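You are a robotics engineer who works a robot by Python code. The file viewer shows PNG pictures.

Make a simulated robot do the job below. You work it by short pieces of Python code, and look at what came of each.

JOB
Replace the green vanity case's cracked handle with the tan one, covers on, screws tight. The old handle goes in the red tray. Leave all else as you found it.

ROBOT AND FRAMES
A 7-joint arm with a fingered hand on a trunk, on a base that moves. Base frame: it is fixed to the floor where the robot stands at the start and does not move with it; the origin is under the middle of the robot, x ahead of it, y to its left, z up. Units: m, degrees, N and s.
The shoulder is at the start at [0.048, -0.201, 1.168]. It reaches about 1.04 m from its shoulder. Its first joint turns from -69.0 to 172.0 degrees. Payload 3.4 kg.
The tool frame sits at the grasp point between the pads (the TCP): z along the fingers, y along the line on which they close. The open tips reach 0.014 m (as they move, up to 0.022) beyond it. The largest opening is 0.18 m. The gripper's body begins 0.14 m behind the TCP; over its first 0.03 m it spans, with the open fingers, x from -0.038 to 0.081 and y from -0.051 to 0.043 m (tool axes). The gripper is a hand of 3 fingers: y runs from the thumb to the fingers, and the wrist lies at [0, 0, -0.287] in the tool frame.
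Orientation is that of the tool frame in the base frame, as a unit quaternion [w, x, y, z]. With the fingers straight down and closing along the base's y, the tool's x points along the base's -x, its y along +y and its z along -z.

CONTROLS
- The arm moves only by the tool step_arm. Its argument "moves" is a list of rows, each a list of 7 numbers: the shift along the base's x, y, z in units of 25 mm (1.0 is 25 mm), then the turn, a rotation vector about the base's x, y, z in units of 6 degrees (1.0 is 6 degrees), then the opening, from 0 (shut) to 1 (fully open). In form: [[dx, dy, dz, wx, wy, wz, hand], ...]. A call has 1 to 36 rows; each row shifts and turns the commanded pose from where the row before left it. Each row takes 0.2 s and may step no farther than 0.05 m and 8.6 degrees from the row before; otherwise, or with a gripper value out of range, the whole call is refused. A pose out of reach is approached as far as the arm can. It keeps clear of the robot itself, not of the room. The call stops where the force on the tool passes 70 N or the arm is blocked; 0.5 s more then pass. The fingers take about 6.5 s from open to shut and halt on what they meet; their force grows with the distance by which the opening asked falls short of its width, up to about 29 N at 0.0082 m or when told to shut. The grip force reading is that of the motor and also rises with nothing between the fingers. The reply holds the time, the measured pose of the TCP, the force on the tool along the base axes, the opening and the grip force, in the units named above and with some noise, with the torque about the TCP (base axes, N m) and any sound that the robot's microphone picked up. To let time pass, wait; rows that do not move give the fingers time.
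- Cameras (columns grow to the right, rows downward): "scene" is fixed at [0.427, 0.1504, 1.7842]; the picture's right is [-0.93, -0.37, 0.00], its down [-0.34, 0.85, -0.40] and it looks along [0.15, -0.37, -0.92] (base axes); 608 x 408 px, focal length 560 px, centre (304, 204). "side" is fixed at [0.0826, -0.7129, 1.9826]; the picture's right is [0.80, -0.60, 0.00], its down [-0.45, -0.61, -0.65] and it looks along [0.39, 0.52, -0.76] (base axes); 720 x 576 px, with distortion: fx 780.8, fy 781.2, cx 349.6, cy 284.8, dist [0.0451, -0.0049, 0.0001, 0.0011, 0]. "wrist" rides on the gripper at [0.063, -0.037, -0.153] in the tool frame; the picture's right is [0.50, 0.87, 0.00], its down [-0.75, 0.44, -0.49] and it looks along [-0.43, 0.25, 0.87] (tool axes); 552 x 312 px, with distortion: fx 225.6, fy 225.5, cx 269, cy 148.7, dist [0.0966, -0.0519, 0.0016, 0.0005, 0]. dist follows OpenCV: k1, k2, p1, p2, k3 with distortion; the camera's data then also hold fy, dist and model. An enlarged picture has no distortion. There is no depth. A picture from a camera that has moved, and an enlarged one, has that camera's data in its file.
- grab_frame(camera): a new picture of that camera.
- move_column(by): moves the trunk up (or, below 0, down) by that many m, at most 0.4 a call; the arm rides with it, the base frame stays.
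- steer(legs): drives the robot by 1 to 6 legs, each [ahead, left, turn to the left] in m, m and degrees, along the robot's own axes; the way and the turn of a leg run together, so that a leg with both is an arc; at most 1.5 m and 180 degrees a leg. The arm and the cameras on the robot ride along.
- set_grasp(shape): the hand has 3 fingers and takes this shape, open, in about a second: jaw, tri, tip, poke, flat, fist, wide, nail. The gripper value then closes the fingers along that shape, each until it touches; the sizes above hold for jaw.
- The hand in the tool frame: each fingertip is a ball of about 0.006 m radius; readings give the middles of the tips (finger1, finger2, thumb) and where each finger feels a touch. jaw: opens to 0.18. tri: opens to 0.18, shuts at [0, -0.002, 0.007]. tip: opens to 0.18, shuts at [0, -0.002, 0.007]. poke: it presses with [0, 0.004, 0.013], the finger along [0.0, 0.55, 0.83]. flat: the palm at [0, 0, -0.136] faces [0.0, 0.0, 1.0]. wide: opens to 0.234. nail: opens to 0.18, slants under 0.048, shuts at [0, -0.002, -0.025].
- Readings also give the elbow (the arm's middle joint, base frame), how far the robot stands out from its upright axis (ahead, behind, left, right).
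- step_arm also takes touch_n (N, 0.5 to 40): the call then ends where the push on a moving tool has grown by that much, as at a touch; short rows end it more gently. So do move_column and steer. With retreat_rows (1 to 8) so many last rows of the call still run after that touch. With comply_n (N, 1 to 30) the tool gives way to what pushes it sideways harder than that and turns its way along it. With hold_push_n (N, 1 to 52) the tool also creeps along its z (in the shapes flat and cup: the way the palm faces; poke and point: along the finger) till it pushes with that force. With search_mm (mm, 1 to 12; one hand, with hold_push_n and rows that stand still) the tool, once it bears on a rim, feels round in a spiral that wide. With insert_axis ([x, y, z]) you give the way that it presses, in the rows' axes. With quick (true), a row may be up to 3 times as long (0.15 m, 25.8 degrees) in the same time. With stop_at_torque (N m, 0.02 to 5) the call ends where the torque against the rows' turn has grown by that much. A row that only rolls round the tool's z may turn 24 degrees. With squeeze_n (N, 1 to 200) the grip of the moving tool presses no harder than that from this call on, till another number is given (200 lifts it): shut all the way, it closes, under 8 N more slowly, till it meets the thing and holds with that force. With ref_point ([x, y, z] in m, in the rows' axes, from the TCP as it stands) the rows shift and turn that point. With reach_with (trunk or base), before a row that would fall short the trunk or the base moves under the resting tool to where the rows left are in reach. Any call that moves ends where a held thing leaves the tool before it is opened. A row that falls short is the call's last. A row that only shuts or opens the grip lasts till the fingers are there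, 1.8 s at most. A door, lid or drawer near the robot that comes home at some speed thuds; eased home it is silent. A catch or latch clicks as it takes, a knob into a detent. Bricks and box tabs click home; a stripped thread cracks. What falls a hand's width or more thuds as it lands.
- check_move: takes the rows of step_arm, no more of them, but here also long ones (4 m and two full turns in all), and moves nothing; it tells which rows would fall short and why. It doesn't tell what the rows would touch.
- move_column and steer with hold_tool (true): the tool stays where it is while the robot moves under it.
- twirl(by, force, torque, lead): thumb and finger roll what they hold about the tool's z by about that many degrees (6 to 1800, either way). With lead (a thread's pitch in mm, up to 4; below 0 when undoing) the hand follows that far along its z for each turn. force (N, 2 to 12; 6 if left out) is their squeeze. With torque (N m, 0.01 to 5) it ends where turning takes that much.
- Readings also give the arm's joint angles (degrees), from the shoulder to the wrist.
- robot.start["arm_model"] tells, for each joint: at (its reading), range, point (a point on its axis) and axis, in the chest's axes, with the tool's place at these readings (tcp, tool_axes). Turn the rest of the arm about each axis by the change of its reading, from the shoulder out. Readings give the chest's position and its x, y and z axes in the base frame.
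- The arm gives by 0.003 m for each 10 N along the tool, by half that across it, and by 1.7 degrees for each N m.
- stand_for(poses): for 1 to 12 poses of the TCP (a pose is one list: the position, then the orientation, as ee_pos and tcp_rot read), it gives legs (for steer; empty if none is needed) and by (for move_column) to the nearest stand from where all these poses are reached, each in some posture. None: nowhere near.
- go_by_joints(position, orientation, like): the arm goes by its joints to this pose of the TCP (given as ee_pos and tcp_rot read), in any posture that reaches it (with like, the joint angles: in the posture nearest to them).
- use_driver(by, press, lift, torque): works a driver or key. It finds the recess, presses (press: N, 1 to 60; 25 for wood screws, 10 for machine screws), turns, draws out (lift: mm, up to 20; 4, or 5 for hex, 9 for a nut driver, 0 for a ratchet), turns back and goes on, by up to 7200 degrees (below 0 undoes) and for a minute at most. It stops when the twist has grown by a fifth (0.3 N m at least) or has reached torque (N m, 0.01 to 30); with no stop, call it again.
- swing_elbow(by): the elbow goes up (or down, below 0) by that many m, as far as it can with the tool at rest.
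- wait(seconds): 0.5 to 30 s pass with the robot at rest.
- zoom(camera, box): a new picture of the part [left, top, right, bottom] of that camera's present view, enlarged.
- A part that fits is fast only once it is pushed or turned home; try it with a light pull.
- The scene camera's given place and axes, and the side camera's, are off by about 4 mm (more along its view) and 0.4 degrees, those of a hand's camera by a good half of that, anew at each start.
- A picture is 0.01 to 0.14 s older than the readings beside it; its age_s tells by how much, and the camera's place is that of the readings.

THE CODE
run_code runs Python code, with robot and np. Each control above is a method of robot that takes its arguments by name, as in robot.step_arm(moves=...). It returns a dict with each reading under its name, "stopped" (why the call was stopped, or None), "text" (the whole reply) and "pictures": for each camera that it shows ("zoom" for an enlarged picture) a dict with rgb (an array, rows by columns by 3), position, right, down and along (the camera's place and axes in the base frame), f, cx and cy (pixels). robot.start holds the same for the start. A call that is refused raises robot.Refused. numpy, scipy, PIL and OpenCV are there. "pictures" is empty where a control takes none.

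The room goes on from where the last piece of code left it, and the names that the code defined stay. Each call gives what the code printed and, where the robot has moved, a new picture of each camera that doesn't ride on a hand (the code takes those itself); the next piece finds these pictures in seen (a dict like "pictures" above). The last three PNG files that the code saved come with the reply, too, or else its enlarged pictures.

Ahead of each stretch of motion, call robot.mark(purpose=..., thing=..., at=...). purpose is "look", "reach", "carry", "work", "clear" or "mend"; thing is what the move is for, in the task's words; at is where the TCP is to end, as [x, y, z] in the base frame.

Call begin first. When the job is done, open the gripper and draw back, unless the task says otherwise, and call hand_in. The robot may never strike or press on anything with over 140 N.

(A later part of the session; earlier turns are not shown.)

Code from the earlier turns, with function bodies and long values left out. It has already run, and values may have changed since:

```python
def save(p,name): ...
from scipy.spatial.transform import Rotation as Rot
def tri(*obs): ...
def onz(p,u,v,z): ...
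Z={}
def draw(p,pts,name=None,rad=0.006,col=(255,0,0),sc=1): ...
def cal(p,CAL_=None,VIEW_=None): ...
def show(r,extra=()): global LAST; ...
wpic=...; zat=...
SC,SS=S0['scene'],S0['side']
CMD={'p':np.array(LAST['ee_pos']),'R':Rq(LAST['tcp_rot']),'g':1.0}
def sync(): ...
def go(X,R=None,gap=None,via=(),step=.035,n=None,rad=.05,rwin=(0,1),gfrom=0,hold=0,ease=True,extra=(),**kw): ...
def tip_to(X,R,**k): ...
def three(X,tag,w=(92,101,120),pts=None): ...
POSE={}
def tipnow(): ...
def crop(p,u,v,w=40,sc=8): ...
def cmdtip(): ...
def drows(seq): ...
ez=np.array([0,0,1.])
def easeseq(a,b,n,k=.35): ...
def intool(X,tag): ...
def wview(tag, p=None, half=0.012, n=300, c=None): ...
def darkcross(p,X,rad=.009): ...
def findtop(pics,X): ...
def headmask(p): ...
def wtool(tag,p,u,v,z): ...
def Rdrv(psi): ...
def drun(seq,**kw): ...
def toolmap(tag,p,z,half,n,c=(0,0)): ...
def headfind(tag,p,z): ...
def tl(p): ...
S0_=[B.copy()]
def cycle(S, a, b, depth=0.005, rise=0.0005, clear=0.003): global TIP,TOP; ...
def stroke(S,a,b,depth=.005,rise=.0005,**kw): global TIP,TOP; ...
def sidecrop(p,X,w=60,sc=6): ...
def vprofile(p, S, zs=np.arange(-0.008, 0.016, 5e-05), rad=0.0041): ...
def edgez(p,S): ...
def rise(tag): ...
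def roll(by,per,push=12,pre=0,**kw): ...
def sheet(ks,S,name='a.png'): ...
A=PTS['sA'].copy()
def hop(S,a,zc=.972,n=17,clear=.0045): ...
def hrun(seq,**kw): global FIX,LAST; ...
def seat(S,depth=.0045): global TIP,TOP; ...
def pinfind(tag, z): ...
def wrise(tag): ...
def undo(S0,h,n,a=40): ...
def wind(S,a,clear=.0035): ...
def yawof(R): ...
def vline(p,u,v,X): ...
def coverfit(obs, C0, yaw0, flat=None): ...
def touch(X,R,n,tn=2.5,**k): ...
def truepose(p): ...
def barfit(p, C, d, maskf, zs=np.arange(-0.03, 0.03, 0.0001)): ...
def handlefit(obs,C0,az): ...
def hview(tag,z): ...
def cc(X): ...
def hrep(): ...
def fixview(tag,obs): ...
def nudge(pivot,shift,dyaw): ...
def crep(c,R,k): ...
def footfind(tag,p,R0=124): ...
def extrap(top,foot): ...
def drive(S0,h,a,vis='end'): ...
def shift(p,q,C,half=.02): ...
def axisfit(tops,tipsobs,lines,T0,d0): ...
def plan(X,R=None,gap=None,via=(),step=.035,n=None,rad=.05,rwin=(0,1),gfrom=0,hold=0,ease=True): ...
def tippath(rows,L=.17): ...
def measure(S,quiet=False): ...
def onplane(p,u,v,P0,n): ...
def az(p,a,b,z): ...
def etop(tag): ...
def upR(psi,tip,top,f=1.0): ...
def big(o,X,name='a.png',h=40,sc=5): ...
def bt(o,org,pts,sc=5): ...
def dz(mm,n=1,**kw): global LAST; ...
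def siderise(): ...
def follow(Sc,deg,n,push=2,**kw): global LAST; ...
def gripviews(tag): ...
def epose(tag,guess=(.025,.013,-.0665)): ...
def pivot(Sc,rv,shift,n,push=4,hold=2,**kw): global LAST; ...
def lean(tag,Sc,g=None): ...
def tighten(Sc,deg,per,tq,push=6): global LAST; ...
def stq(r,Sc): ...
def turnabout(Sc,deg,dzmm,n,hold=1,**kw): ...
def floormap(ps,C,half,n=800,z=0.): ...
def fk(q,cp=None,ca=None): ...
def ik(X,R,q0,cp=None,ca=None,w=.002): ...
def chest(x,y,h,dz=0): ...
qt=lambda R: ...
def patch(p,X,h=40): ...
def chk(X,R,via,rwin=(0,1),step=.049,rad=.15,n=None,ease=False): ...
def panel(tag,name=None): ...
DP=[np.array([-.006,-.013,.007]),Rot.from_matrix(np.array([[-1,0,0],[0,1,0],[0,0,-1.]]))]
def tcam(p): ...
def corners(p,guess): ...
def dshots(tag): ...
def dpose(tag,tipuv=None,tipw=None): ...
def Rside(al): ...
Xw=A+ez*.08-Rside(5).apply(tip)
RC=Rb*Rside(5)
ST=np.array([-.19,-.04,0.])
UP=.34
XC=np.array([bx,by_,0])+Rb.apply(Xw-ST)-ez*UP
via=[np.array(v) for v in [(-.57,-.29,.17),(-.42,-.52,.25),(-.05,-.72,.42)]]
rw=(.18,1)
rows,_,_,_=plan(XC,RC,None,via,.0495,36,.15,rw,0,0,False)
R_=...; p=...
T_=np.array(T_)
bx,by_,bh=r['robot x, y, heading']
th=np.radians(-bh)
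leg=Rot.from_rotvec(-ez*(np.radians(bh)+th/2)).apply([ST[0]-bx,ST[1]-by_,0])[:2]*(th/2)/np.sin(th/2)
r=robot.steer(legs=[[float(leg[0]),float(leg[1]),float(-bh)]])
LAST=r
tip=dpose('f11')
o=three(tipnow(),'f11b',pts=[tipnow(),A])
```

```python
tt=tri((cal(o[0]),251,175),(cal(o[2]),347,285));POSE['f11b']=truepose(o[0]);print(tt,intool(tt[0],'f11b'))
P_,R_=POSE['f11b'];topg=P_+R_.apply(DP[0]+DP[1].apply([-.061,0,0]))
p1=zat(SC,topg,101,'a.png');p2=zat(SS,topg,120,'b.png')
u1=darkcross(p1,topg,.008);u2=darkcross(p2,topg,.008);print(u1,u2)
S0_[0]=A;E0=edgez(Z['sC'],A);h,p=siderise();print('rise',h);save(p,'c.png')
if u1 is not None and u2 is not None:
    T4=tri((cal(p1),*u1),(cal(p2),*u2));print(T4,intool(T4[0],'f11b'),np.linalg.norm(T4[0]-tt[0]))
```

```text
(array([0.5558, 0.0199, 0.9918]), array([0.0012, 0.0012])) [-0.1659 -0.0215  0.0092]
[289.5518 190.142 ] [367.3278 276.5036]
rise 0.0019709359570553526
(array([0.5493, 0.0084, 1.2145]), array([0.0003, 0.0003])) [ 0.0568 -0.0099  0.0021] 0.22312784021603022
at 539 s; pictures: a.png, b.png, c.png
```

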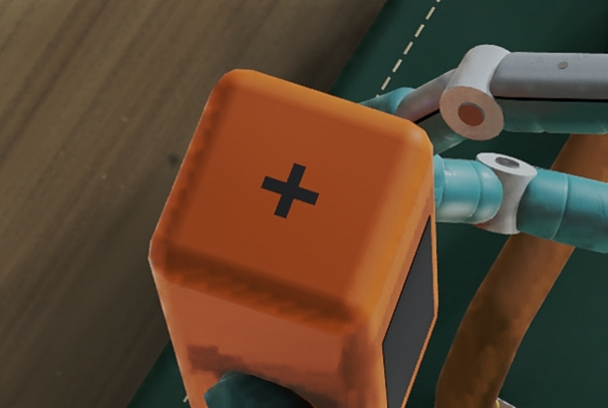

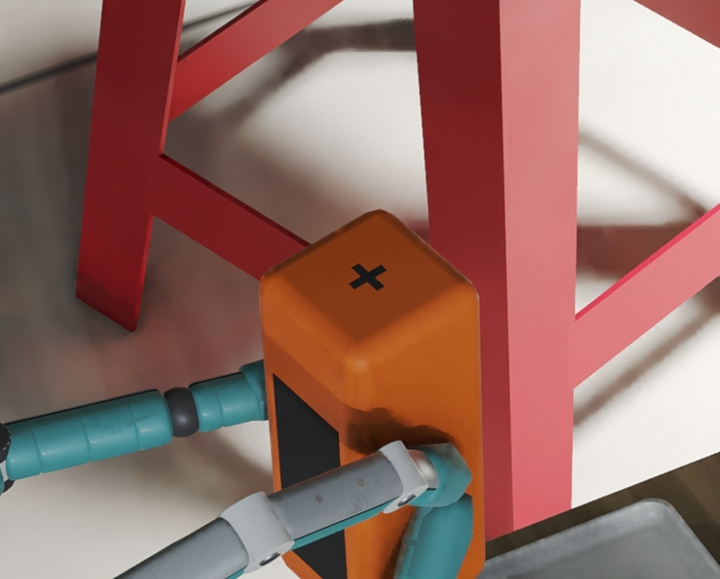

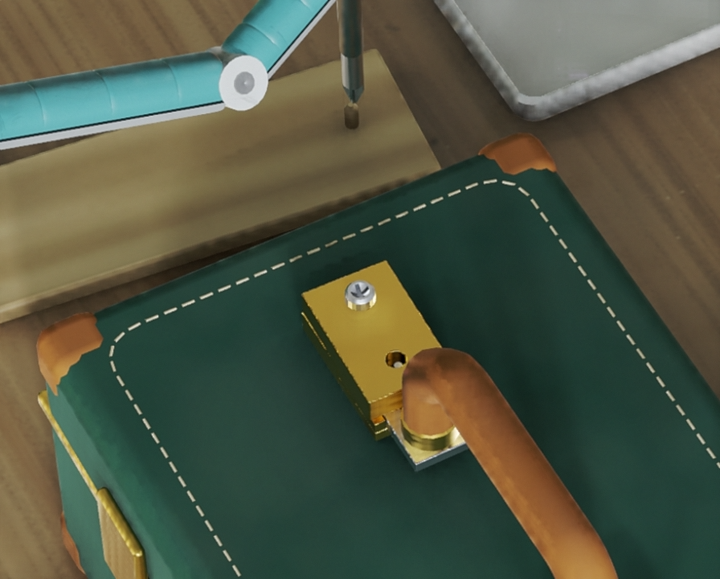

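```python
a=T4[0]-tt[0];a/=np.linalg.norm(a);dR=Rot.from_rotvec(np.cross(a,ez));CMD['p'],CMD['R']=POSE['f11b']
TIP=intool(tt[0],'f11b');RS=dR*CMD['R'];S=A+ez*.002;X=S+ez*.004-RS.apply(TIP)
robot.mark(purpose='reach',thing='left screw of the tan handle',at=[float(x) for x in X])
r=go(X,RS,n=7,hold=1,extra=('fingertips',));print(r['joint angles'])
o=three(S+ez*.002,'g1',pts=[tipnow(),S]);big(o,S+ez*.002,'a.png')
```

```text
t 541.2 pos [0.5527, 0.001, 1.0855] psi/tilt [-107.7  -84.9   69.2] F [0.1, -0.3, -3.0] T [-0.05, -0.01, 0.0] gap 0.0443 gf 29.2 stopped None
  fingertips [[0.0016, 0.0103, 0.0026], [-0.0113, 0.0107, 0.0044], [0.0001, -0.0369, 0.0065]]
  * touch [[0.0017, 0.0079, 0.0062], [-0.011, 0.0067, 0.0059], [0.0001, -0.0341, 0.0062]]
  * joints allow a turn about the tool's z of [360.0, -40.0]
  rows 8 err mm [ 1.6 -2.6  1.3] deg [-0.03  0.02 -0.12]
[84.8, 23.1, -114.8, 103.0, -16.4, -80.1, -158.0]
  crop origin 233 118
  crop origin 264 164
  crop origin 320 249
at 541 s; pictures: scene, side, b.png, c.png, a.png
```

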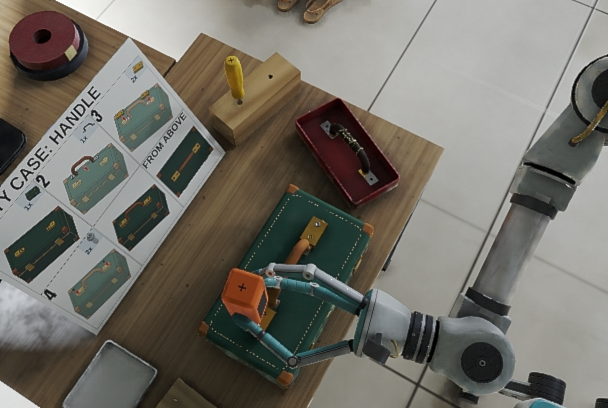

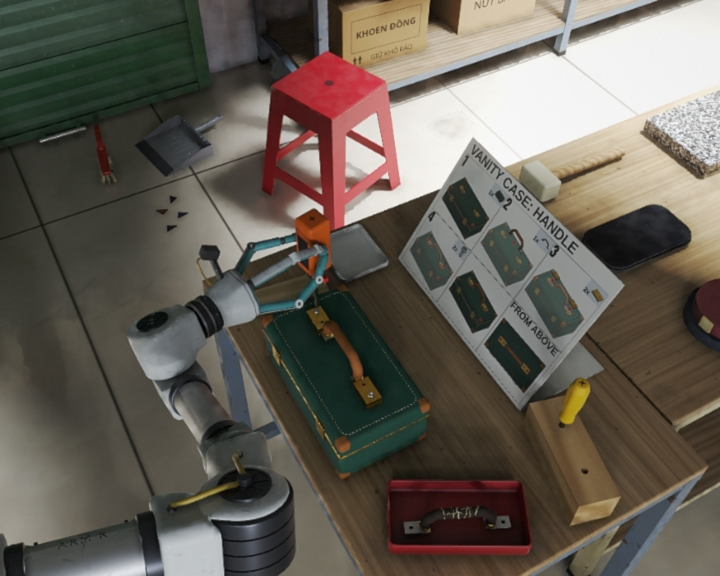

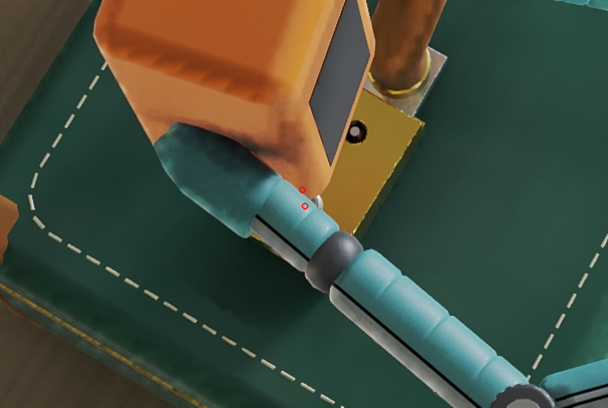

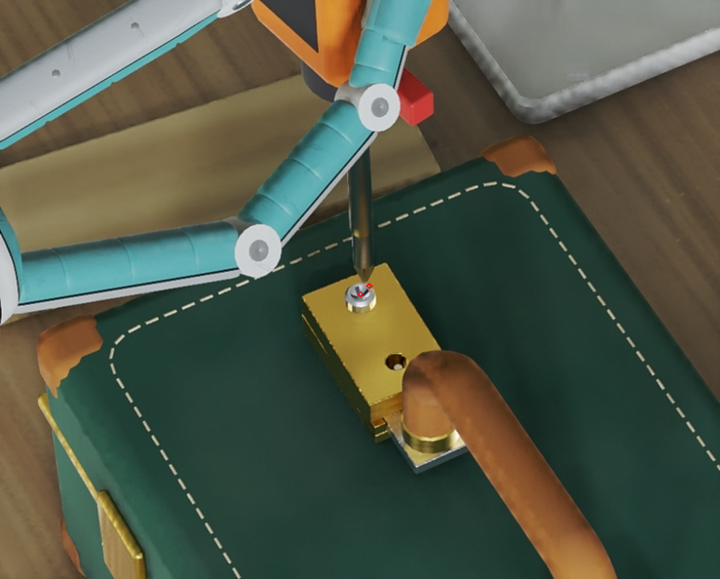

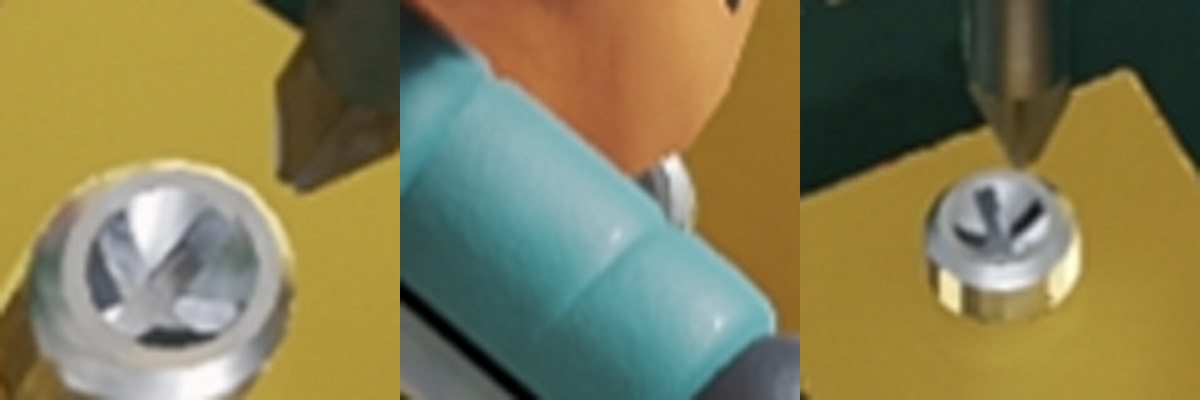

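```python
org=[(233,118),(264,164),(320,249)]
tt=bt(o,org,[(293,183),None,(1020,168)]);hh=bt(o,org,[(171,266),None,(1001,217)])
d=hh[0]-tt[0];print(tt,hh,d*1e3,truepose(o[0])[0]-CMD['p'])
assert np.linalg.norm(d[:2])<.004 and -.007<d[2]<-.001
X=CMD['p']+d-ez*.002
robot.mark(purpose='work',thing='left screw of the tan handle',at=[float(x) for x in X])
r=go(X,RS,via=[np.r_[X[:2],X[2]+.0035]],n=4,rad=.001,ease=False,hold=2,extra=('fingertips',))
o=three(S+ez*.002,'g2');big([o[0],o[2]],S+ez*.001,'a.png',h=50,sc=4);dshots('g2p');dpose('g2p');
```

```text
(array([0.5538, 0.0148, 0.9197]), array([0.0006, 0.0006])) (array([0.5535, 0.0168, 0.9133]), array([0.0007, 0.0007])) [-0.3129  1.9412 -6.3969] [ 0.0011 -0.0018  0.0018]
t 542.4 pos [0.552, 0.0053, 1.0779] psi/tilt [-108.6  -84.8   68.3] F [0.3, 0.4, -3.2] T [-0.07, -0.01, 0.0] gap 0.0443 gf 28.6 stopped None
  fingertips [[0.0016, 0.0103, 0.0026], [-0.0113, 0.0107, 0.0044], [0.0001, -0.0369, 0.0065]]
  * mean force [-0.03, -0.37, -2.82]
  * touch [[0.0022, 0.0079, 0.0059], [-0.0108, 0.0076, 0.0058], [-0.0006, -0.0336, 0.006]]
  * joints allow a turn about the tool's z of [360.0, -40.0]
  rows 6 err mm [ 1.2 -0.3  2.1] deg [-0.03  0.11 -0.12]
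  crop origin 221 111
  crop origin 310 242
   g2p centre [ -7.3 -13.4   2.8] rot [-1.7  2.7  2.5] tip [-167.2  -20.3   10.5] res 0.21
at 542 s; pictures: scene, side, b.png, c.png, a.png
```

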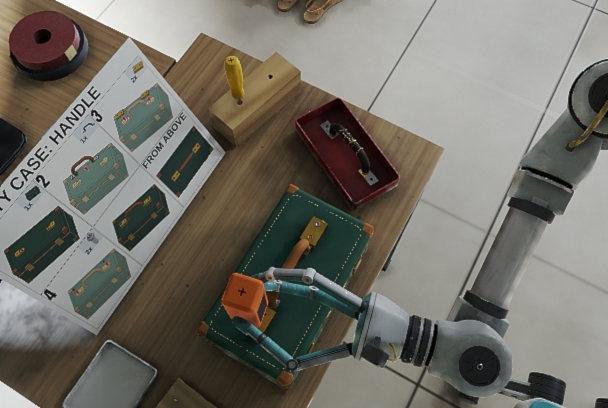

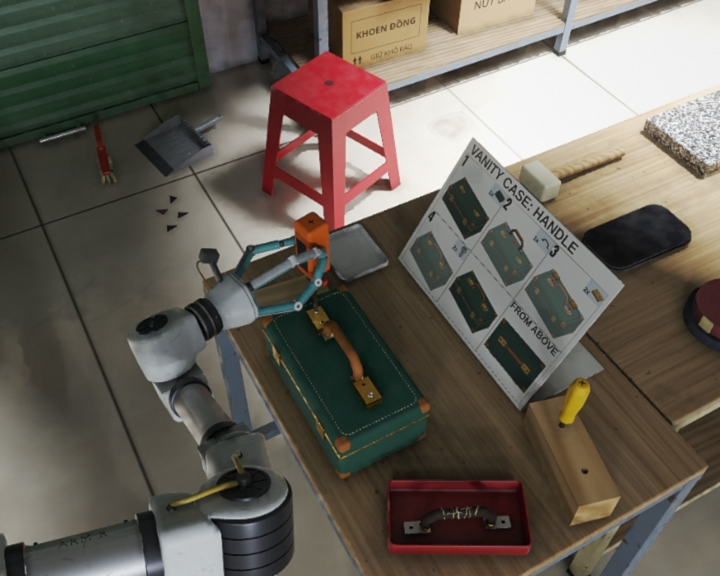

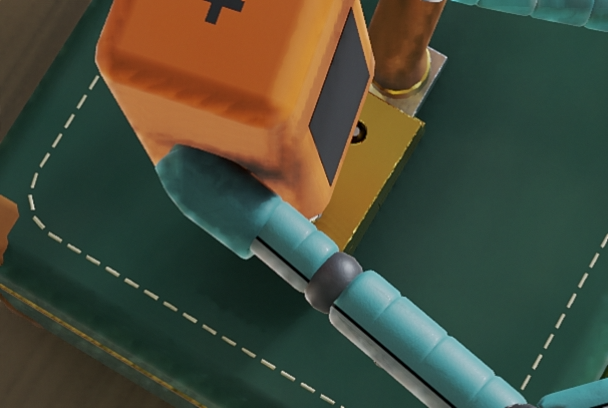

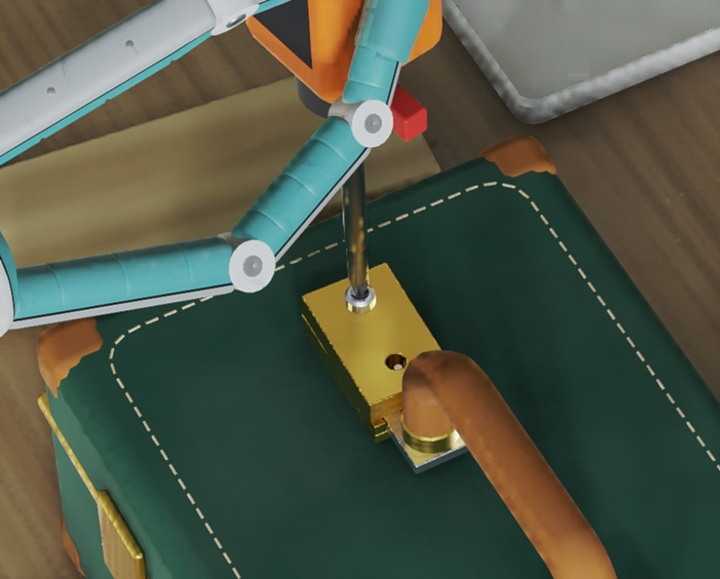

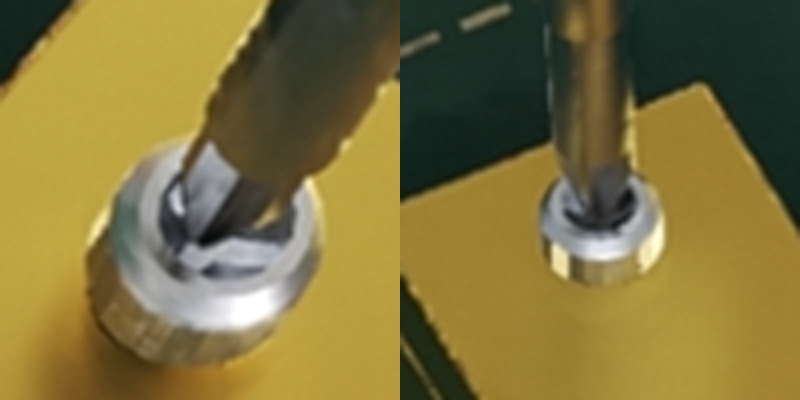

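```python
GN=[2]
def state(pic=True):
    GN[0]+=1;tag='g%d'%GN[0];dshots(tag);dpose(tag);h,p=siderise();print('   rise mm',round(h*1e3,2),'screw torque',stq(LAST,S0_[0]))
    q=zat(wpic(tag),S0_[0]+ez*.003,92);Z[tag]+= [q,p]
    if pic: save(Z[tag][0],'b.png');big([q,p],S0_[0]+ez*.003,'a.png',h=50,sc=4)
    return h
r=dz(-2.5,3);h=state()
```

```text
t 543.2 pos [0.5517, 0.0056, 1.0765] psi/tilt [-106.   -84.9   70.9] F [0.1, 0.2, 0.4] T [-0.04, -0.06, -0.01] gap 0.0443 gf 29.2 stopped None
      {} [[0.0016, 0.0103, 0.0026], [-0.0098, 0.0115, 0.0037], [0.0001, -0.0369, 0.0065]]
   g3 centre [ -6.9 -13.5   2.8] rot [-1.8  2.7  2. ] tip [-166.9  -18.9   10.5] res 0.19
   rise mm 1.96 screw torque -0.01
  crop origin 223 108
  crop origin 310 239
at 543 s; pictures: scene, side, b.png, a.png
```

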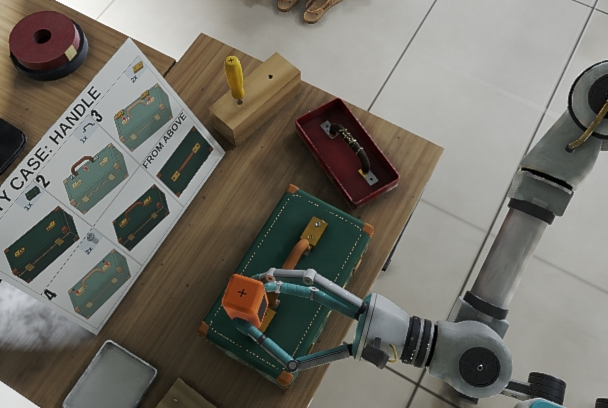

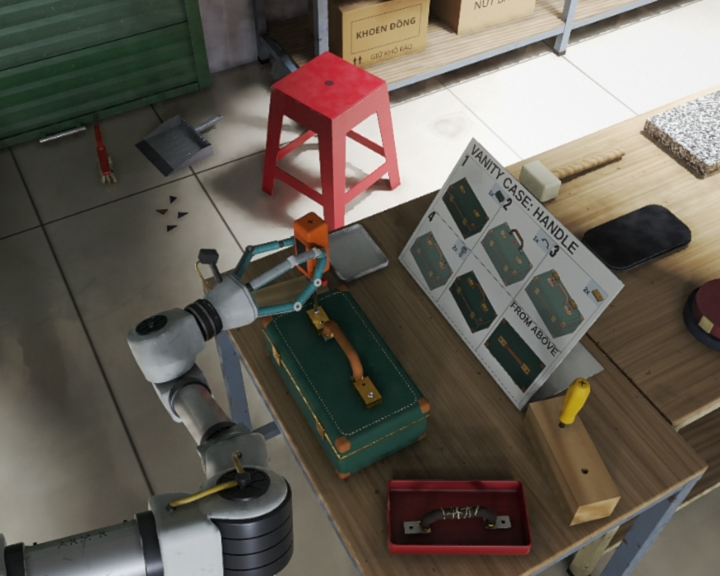

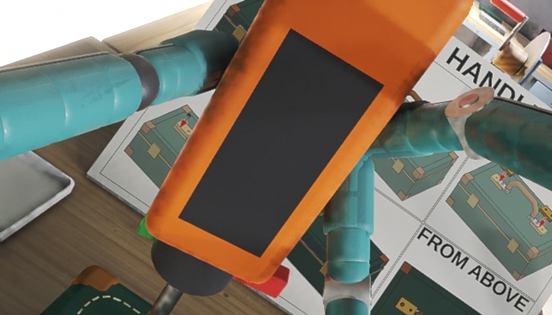

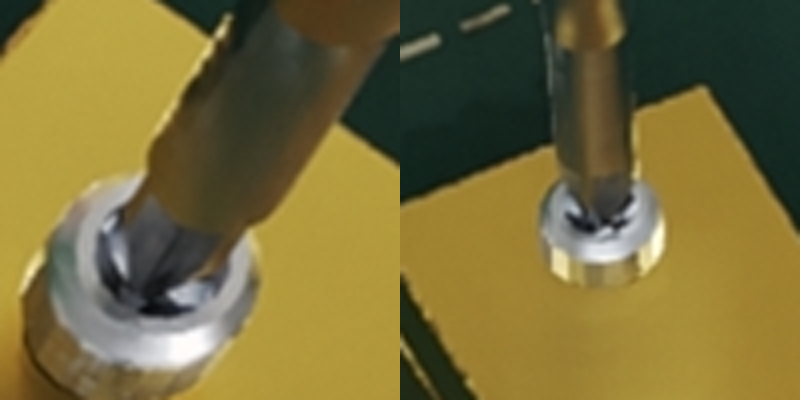

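```python
r=dz(-2.5,3);h=state()
r=robot.wait(seconds=.5);LAST=r;show(r);print(r.get('mean force'),r.get('heard'));h=state()
```

```text
t 543.9 pos [0.5515, 0.0056, 1.0756] psi/tilt [-104.2  -84.9   73. ] F [0.2, 0.6, 4.3] T [0.02, -0.1, -0.01] gap 0.0444 gf 29.2 stopped None
      {} [[0.0033, 0.0111, 0.0029], [-0.0101, 0.0103, 0.0037], [-0.0006, -0.038, 0.006]]
   g4 centre [ -6.5 -13.7   2.8] rot [-1.8  2.4  1.8] tip [-166.6  -18.7    9.6] res 0.19
   rise mm 1.96 screw torque -0.01
  crop origin 224 108
  crop origin 310 239
t 544.4 pos [0.5517, 0.0056, 1.0752] psi/tilt [-104.4  -84.9   72.8] F [0.3, 0.7, 5.5] T [0.07, -0.04, 0.02] gap 0.0444 gf 28.9 stopped None
[0.53, -0.14, 4.67] None
   g5 centre [ -6.3 -13.9   2.7] rot [-1.4  2.3  1.6] tip [-166.4  -18.4    9.1] res 0.23
   rise mm 1.55 screw torque 0.02
  crop origin 224 108
  crop origin 310 239
at 546 s; pictures: scene, side, b.png, a.png
```

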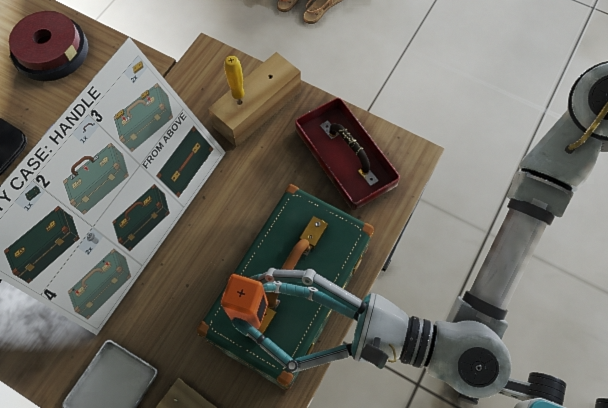

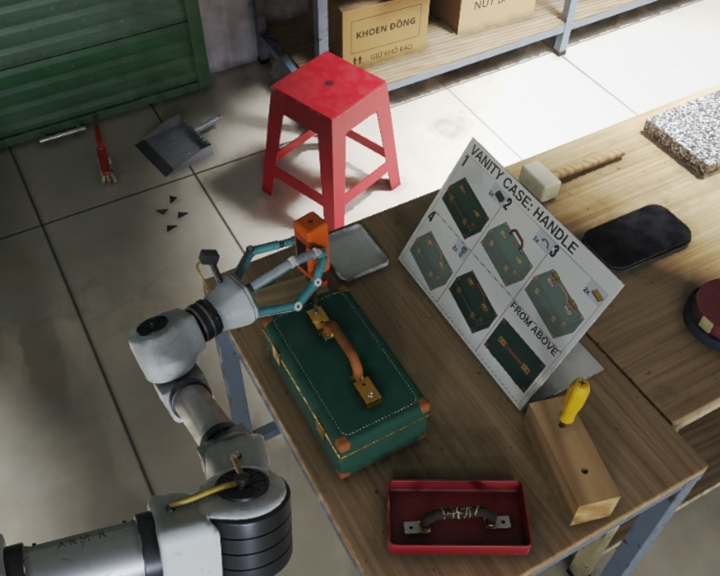

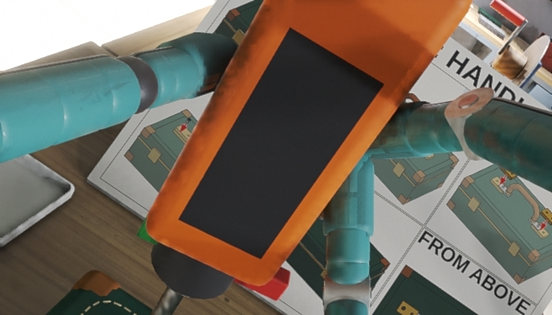

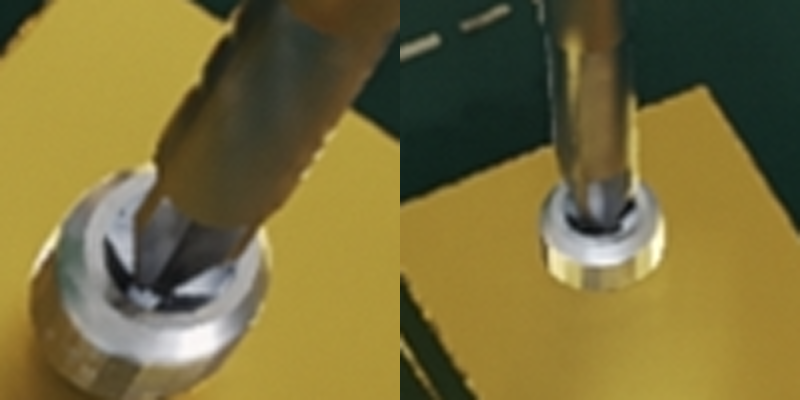

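```python
r=robot.wait(seconds=.5);LAST=r;show(r);print(r.get('mean force'),r.get('heard'),r['fingertips'])
if stq(r,A)>.3: r=dz(2.5)
h=state()
```

```text
t 550.1 pos [0.5524, 0.0044, 1.0742] psi/tilt [-104.8  -84.8   72.4] F [0.4, 0.1, 2.4] T [0.03, -0.04, 0.01] gap 0.0443 gf 28.9 stopped None
[0.58, -0.24, 2.69] None [[0.0033, 0.0111, 0.0029], [-0.0101, 0.0103, 0.0037], [-0.0006, -0.038, 0.006]]
   g6 centre [ -6.5 -13.9   2.8] rot [-1.4  2.4  1.7] tip [-166.6  -18.7    9.6] res 0.27
   rise mm 0.22 screw torque 0.01
  crop origin 223 109
  crop origin 310 239
at 552 s; pictures: scene, side, b.png, a.png
```

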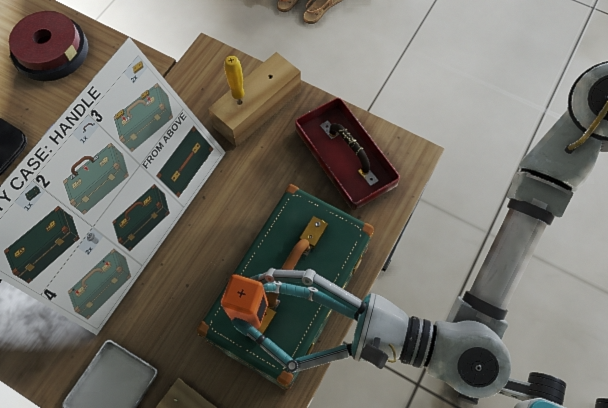

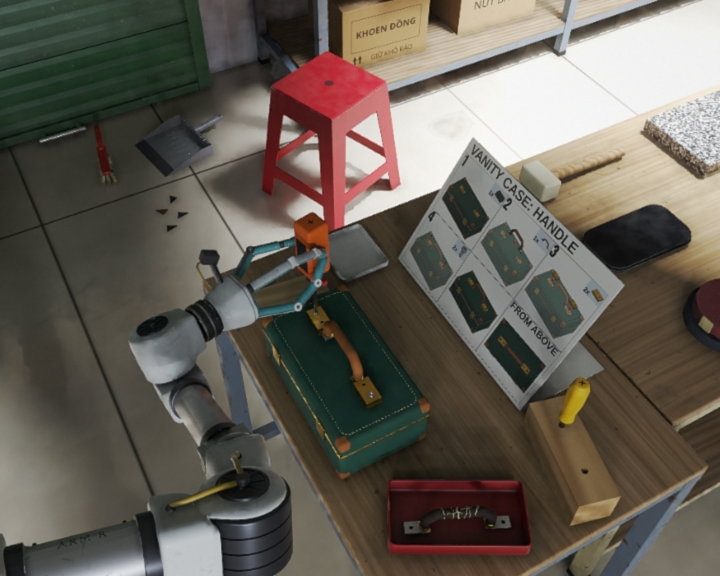

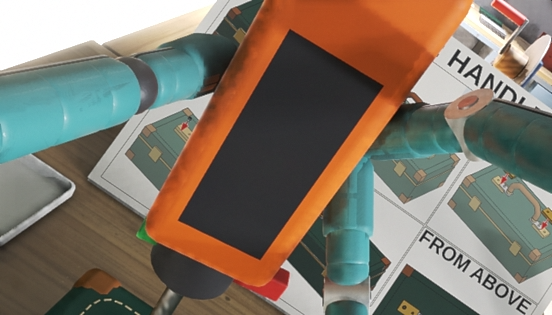

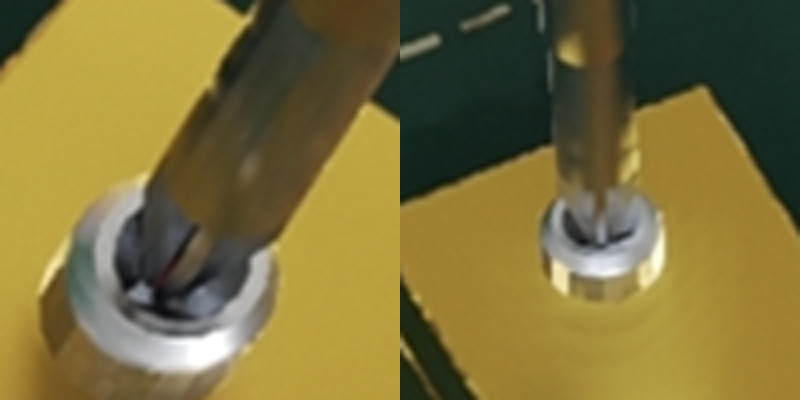

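```python
def quick():
    global LAST
    r=robot.step_arm(moves=[[0,0,0,0,0,0,0]]);LAST=r;print('t',r['time_s'],'F',r['contact_force'],'T',stq(r,S0_[0]),r.get('heard'),r['fingertips'],r['stopped']);return r
r=quick()
if abs(r['fingertips'][2][2]-.006)>.005: r=dz(2.5)
h=state()
```

```text
t 553.3 F [0.0, 0.2, 0.6] T -0.0 None [[0.0033, 0.0111, 0.0029], [-0.0101, 0.0103, 0.0037], [-0.0006, -0.038, 0.006]] None
   g7 centre [ -6.6 -13.8   2.9] rot [-1.7  2.5  1.7] tip [-166.7  -18.6   10. ] res 0.19
   rise mm -0.13 screw torque -0.0
  crop origin 224 108
  crop origin 310 239
at 553 s; pictures: scene, side, b.png, a.png
```

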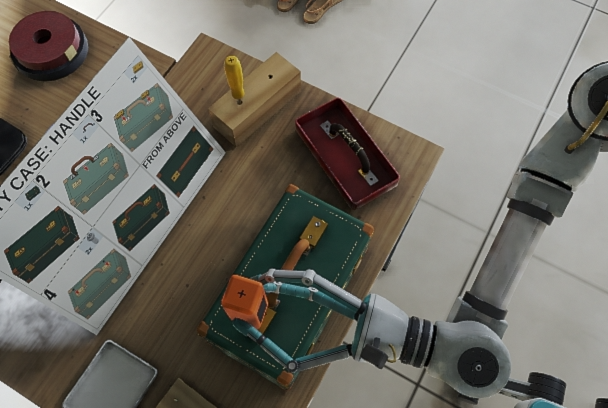

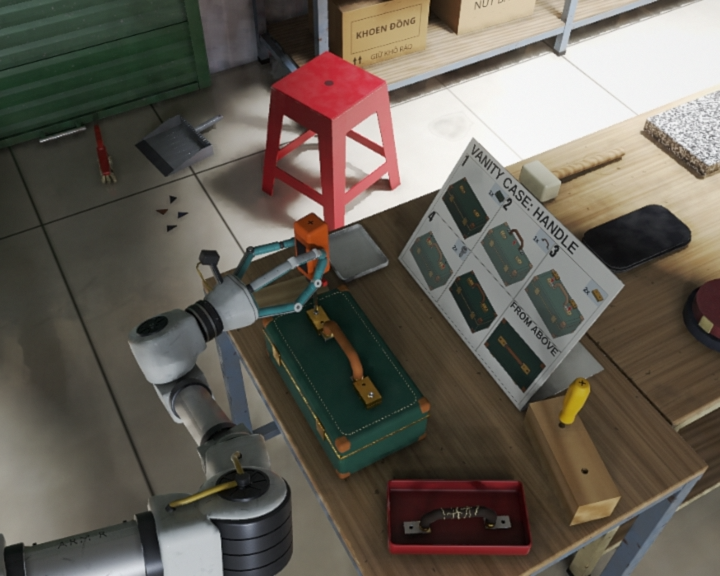

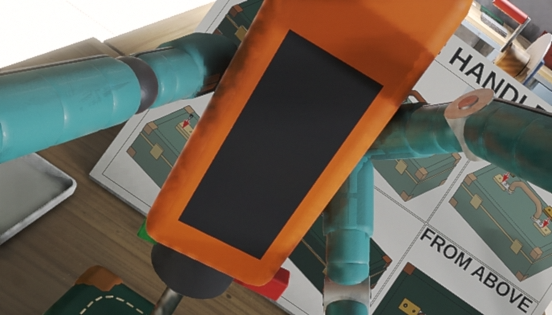

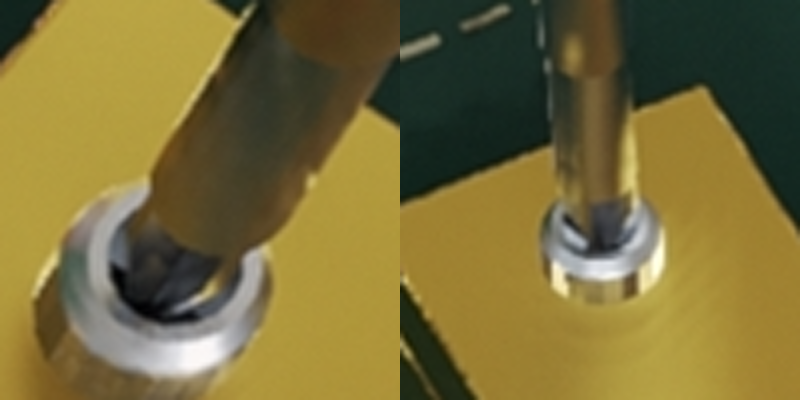

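```python
def pulse(down,hold,up):
    global LAST
    rows=[[0,0,-down/25,0,0,0,0]]+[[0]*7]*hold+[[0,0,up/25,0,0,0,0]]+[[0]*7]*2
    r=robot.step_arm(moves=rows);LAST=r;CMD['p']=CMD['p']+ez*(up-down)/1000
    print('t',r['time_s'],'F',r.get('mean force'),'T',stq(r,S0_[0]),r['torque'],r.get('heard'),r['fingertips'],r['stopped']);return r
robot.mark(purpose='work',thing='left screw of the tan handle',at=[float(x) for x in CMD['p']])
r=pulse(3.6,1,4.0);h=state()
```

```text
t 554.4 F [0.88, 0.31, 1.19] T 0.2 [0.04, -0.05, 0.19] None [[0.0033, 0.0111, 0.0029], [-0.0101, 0.0103, 0.0037], [-0.0006, -0.038, 0.006]] None
   g8 centre [ -6.7 -13.8   2.6] rot [-0.9  2.9  1.9] tip [-166.7  -19.1   10.7] res 0.21
   rise mm -0.16 screw torque 0.2
  crop origin 223 109
  crop origin 310 239
at 555 s; pictures: scene, side, b.png, a.png
```

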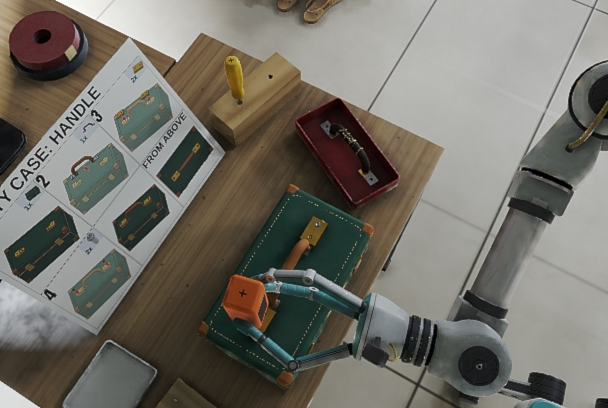

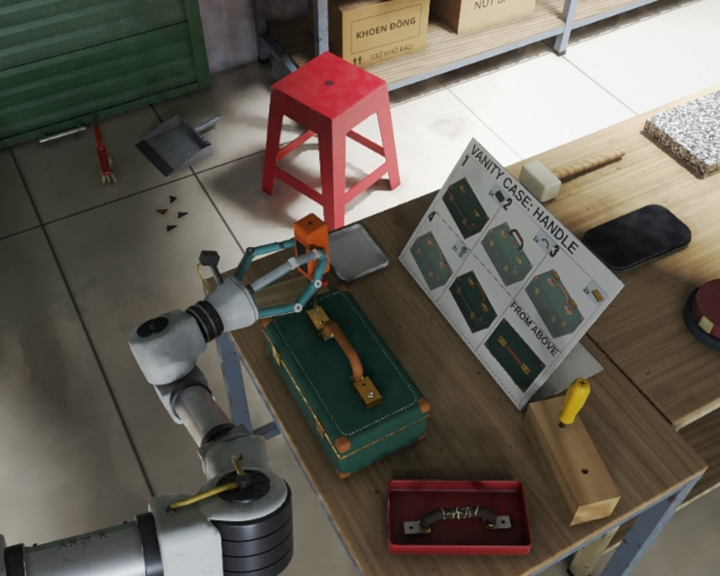

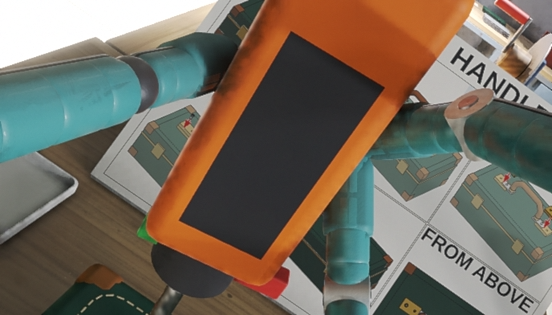

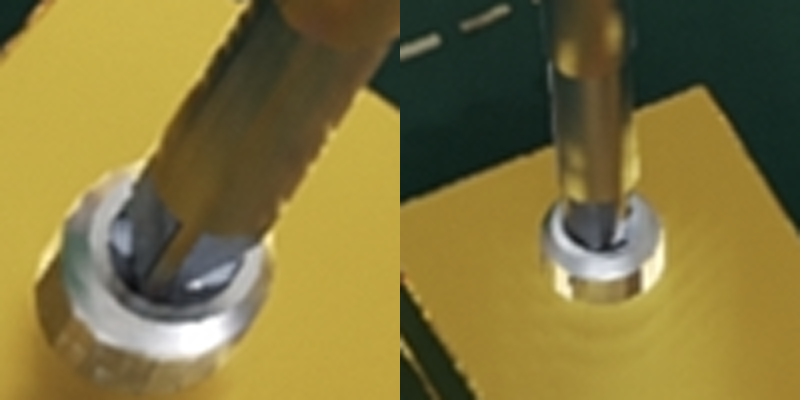

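```python
r=pulse(3.8,1,3.8);h=state()
```

```text
t 555.6 F [1.0, -0.23, 1.91] T 0.22 [0.07, 0.01, 0.22] None [[0.0033, 0.0112, 0.0043], [-0.0101, 0.0103, 0.0037], [-0.0001, -0.0372, 0.0065]] None
   g9 centre [ -6.5 -13.6   2.6] rot [-0.5  3.1  1.8] tip [-166.5  -18.7   11.2] res 0.26
   rise mm -0.18 screw torque 0.22
  crop origin 223 108
  crop origin 310 239
at 556 s; pictures: scene, side, b.png, a.png
```

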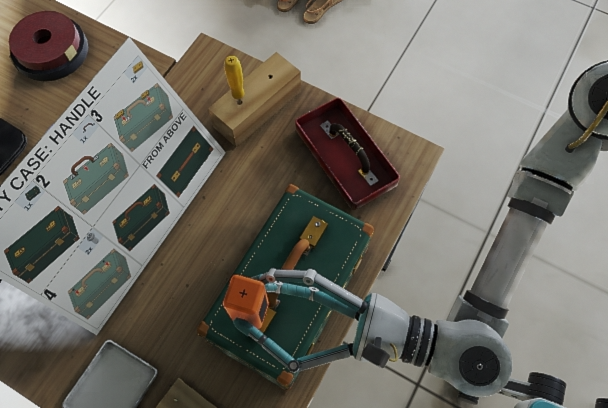

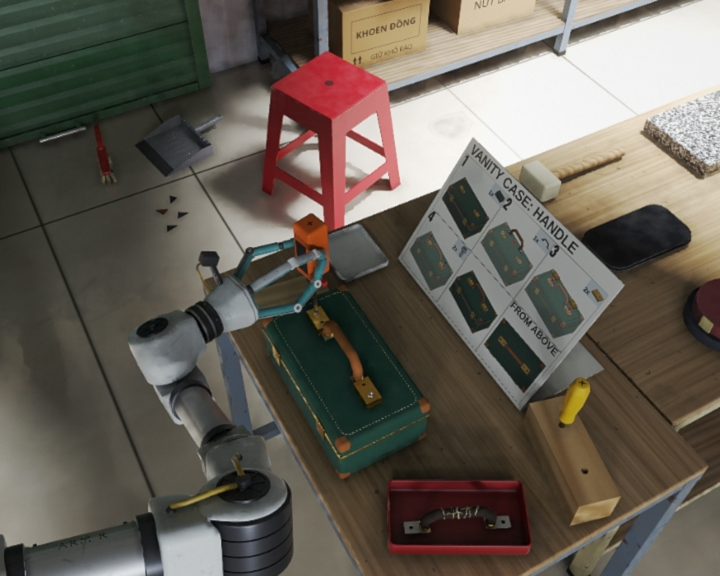

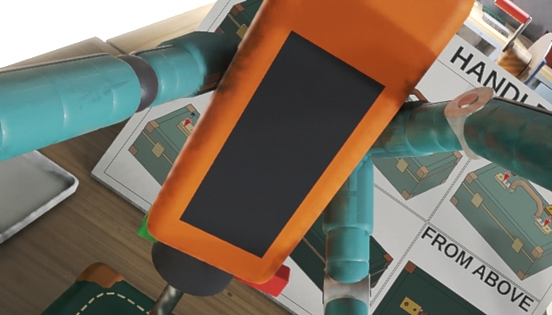

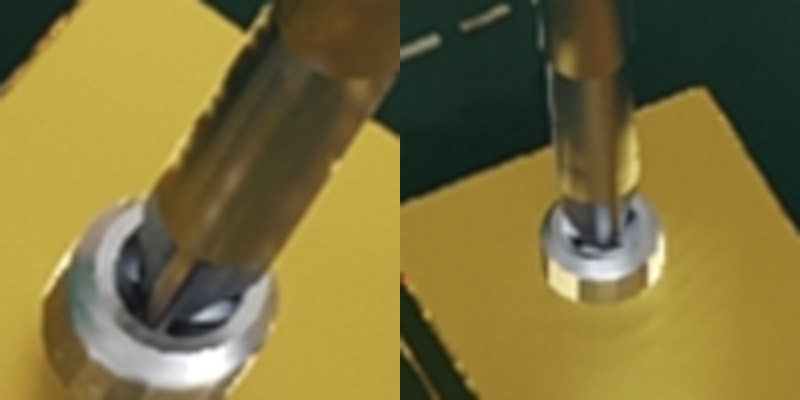

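```python
def pressclick(down,nmax=4):
    global LAST
    z0=LAST['fingertips'][2][2];heard=None
    r=robot.step_arm(moves=[[0,0,-down/25,0,0,0,0]]);LAST=r
    print('t',r['time_s'],'F',r['contact_force'],'T',stq(r,S0_[0]),r.get('heard'),r['fingertips'])
    for i in range(nmax):
        if r.get('heard') or r['stopped'] or abs(r['fingertips'][2][2]-z0)>.003: break
        r=quick()
    r=robot.step_arm(moves=[[0,0,down/25,0,0,0,0]]+[[0]*7]*2);LAST=r
    print('t',r['time_s'],'F',r.get('mean force'),'T',stq(r,S0_[0]),r.get('heard'),r['fingertips'],r['stopped']);return r
r=pressclick(3.8);h=state()
```

```text
t 556.1 F [0.0, -0.1, 4.9] T 0.16 None [[0.0033, 0.0112, 0.0043], [-0.0101, 0.0103, 0.0037], [-0.0001, -0.0372, 0.0065]]
t 556.4 F [1.0, 0.9, 6.4] T 0.31 None [[0.0033, 0.0112, 0.0043], [-0.0101, 0.0103, 0.0037], [-0.0001, -0.0372, 0.0065]] None
t 556.8 F [2.5, 1.0, 6.3] T 0.65 None [[0.0035, 0.011, 0.0051], [-0.0106, 0.0112, 0.0051], [-0.0008, -0.0366, 0.0043]] None
t 557.3 F [2.0, 1.0, 6.7] T 0.72 click [[0.0038, 0.0127, 0.0043], [-0.0106, 0.0112, 0.0051], [-0.0003, -0.0369, 0.0048]] None
t 558.2 F [0.79, 0.46, 2.65] T 0.64 None [[0.0046, 0.0111, 0.0056], [-0.0106, 0.0112, 0.0051], [-0.0003, -0.0369, 0.0048]] None
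   g10 centre [ -6.5 -12.3   2.5] rot [6.4 3.  1.6] tip [-166.5  -17.1   10.5] res 0.45
   rise mm -0.19 screw torque 0.64
  crop origin 224 108
  crop origin 310 239
at 558 s; pictures: scene, side, b.png, a.png
```

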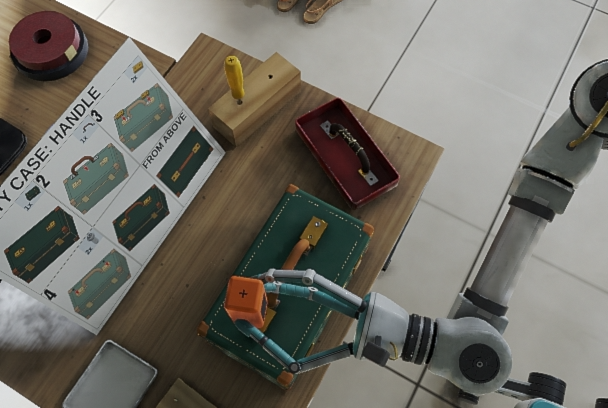

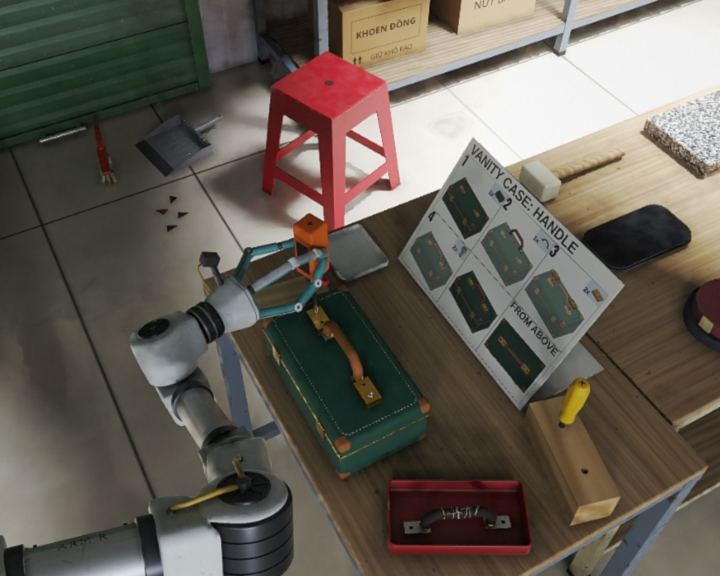

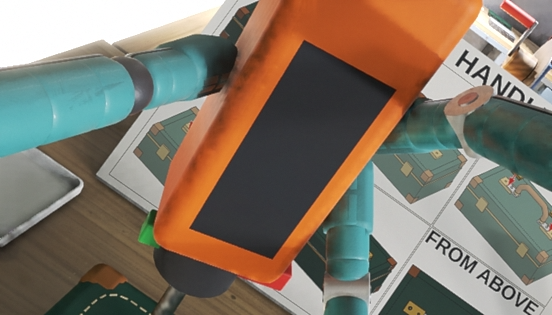

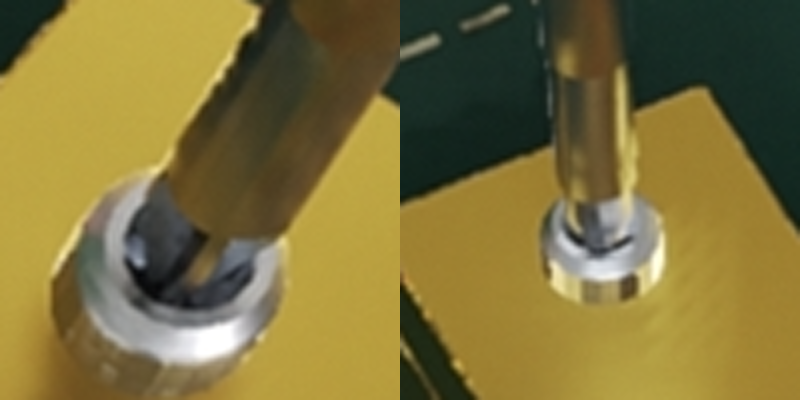

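```python
robot.mark(purpose='clear',thing='left screw of the tan handle',at=[float(x) for x in CMD['p']+ez*.012])
r=turnabout(A,5,2.0,3,hold=2);h=state()
```

```text
t 560.0 pos [0.5533, 0.0047, 1.0731] psi/tilt [-98.3 -79.6  78.5] F [0.8, 0.1, -6.8] T [-0.1, 0.02, 0.1] gap 0.0447 gf 28.6 stopped None
  fingertips [[0.0034, 0.011, 0.004], [-0.0108, 0.0098, 0.0039], [0.0004, -0.037, 0.0047]]
  * mean force [0.03, 0.09, -4.81]
  * touch [[0.0028, 0.0086, 0.0039], [-0.0102, 0.0071, 0.0052], [0.0, -0.0351, 0.0057]]
  * joints allow a turn about the tool's z of [360.0, -40.0]
  rows 5 err mm [ 1.5 -0.6 -0.1] deg [-0.13  0.24  0.24]
  screw torque 0.11
   g11 centre [ -7.1 -13.5   2.1] rot [2.6 3.4 1.9] tip [-167.1  -19.    11.5] res 0.24
   rise mm -0.17 screw torque 0.11
  crop origin 223 108
  crop origin 310 239
at 560 s; pictures: scene, side, b.png, a.png
```

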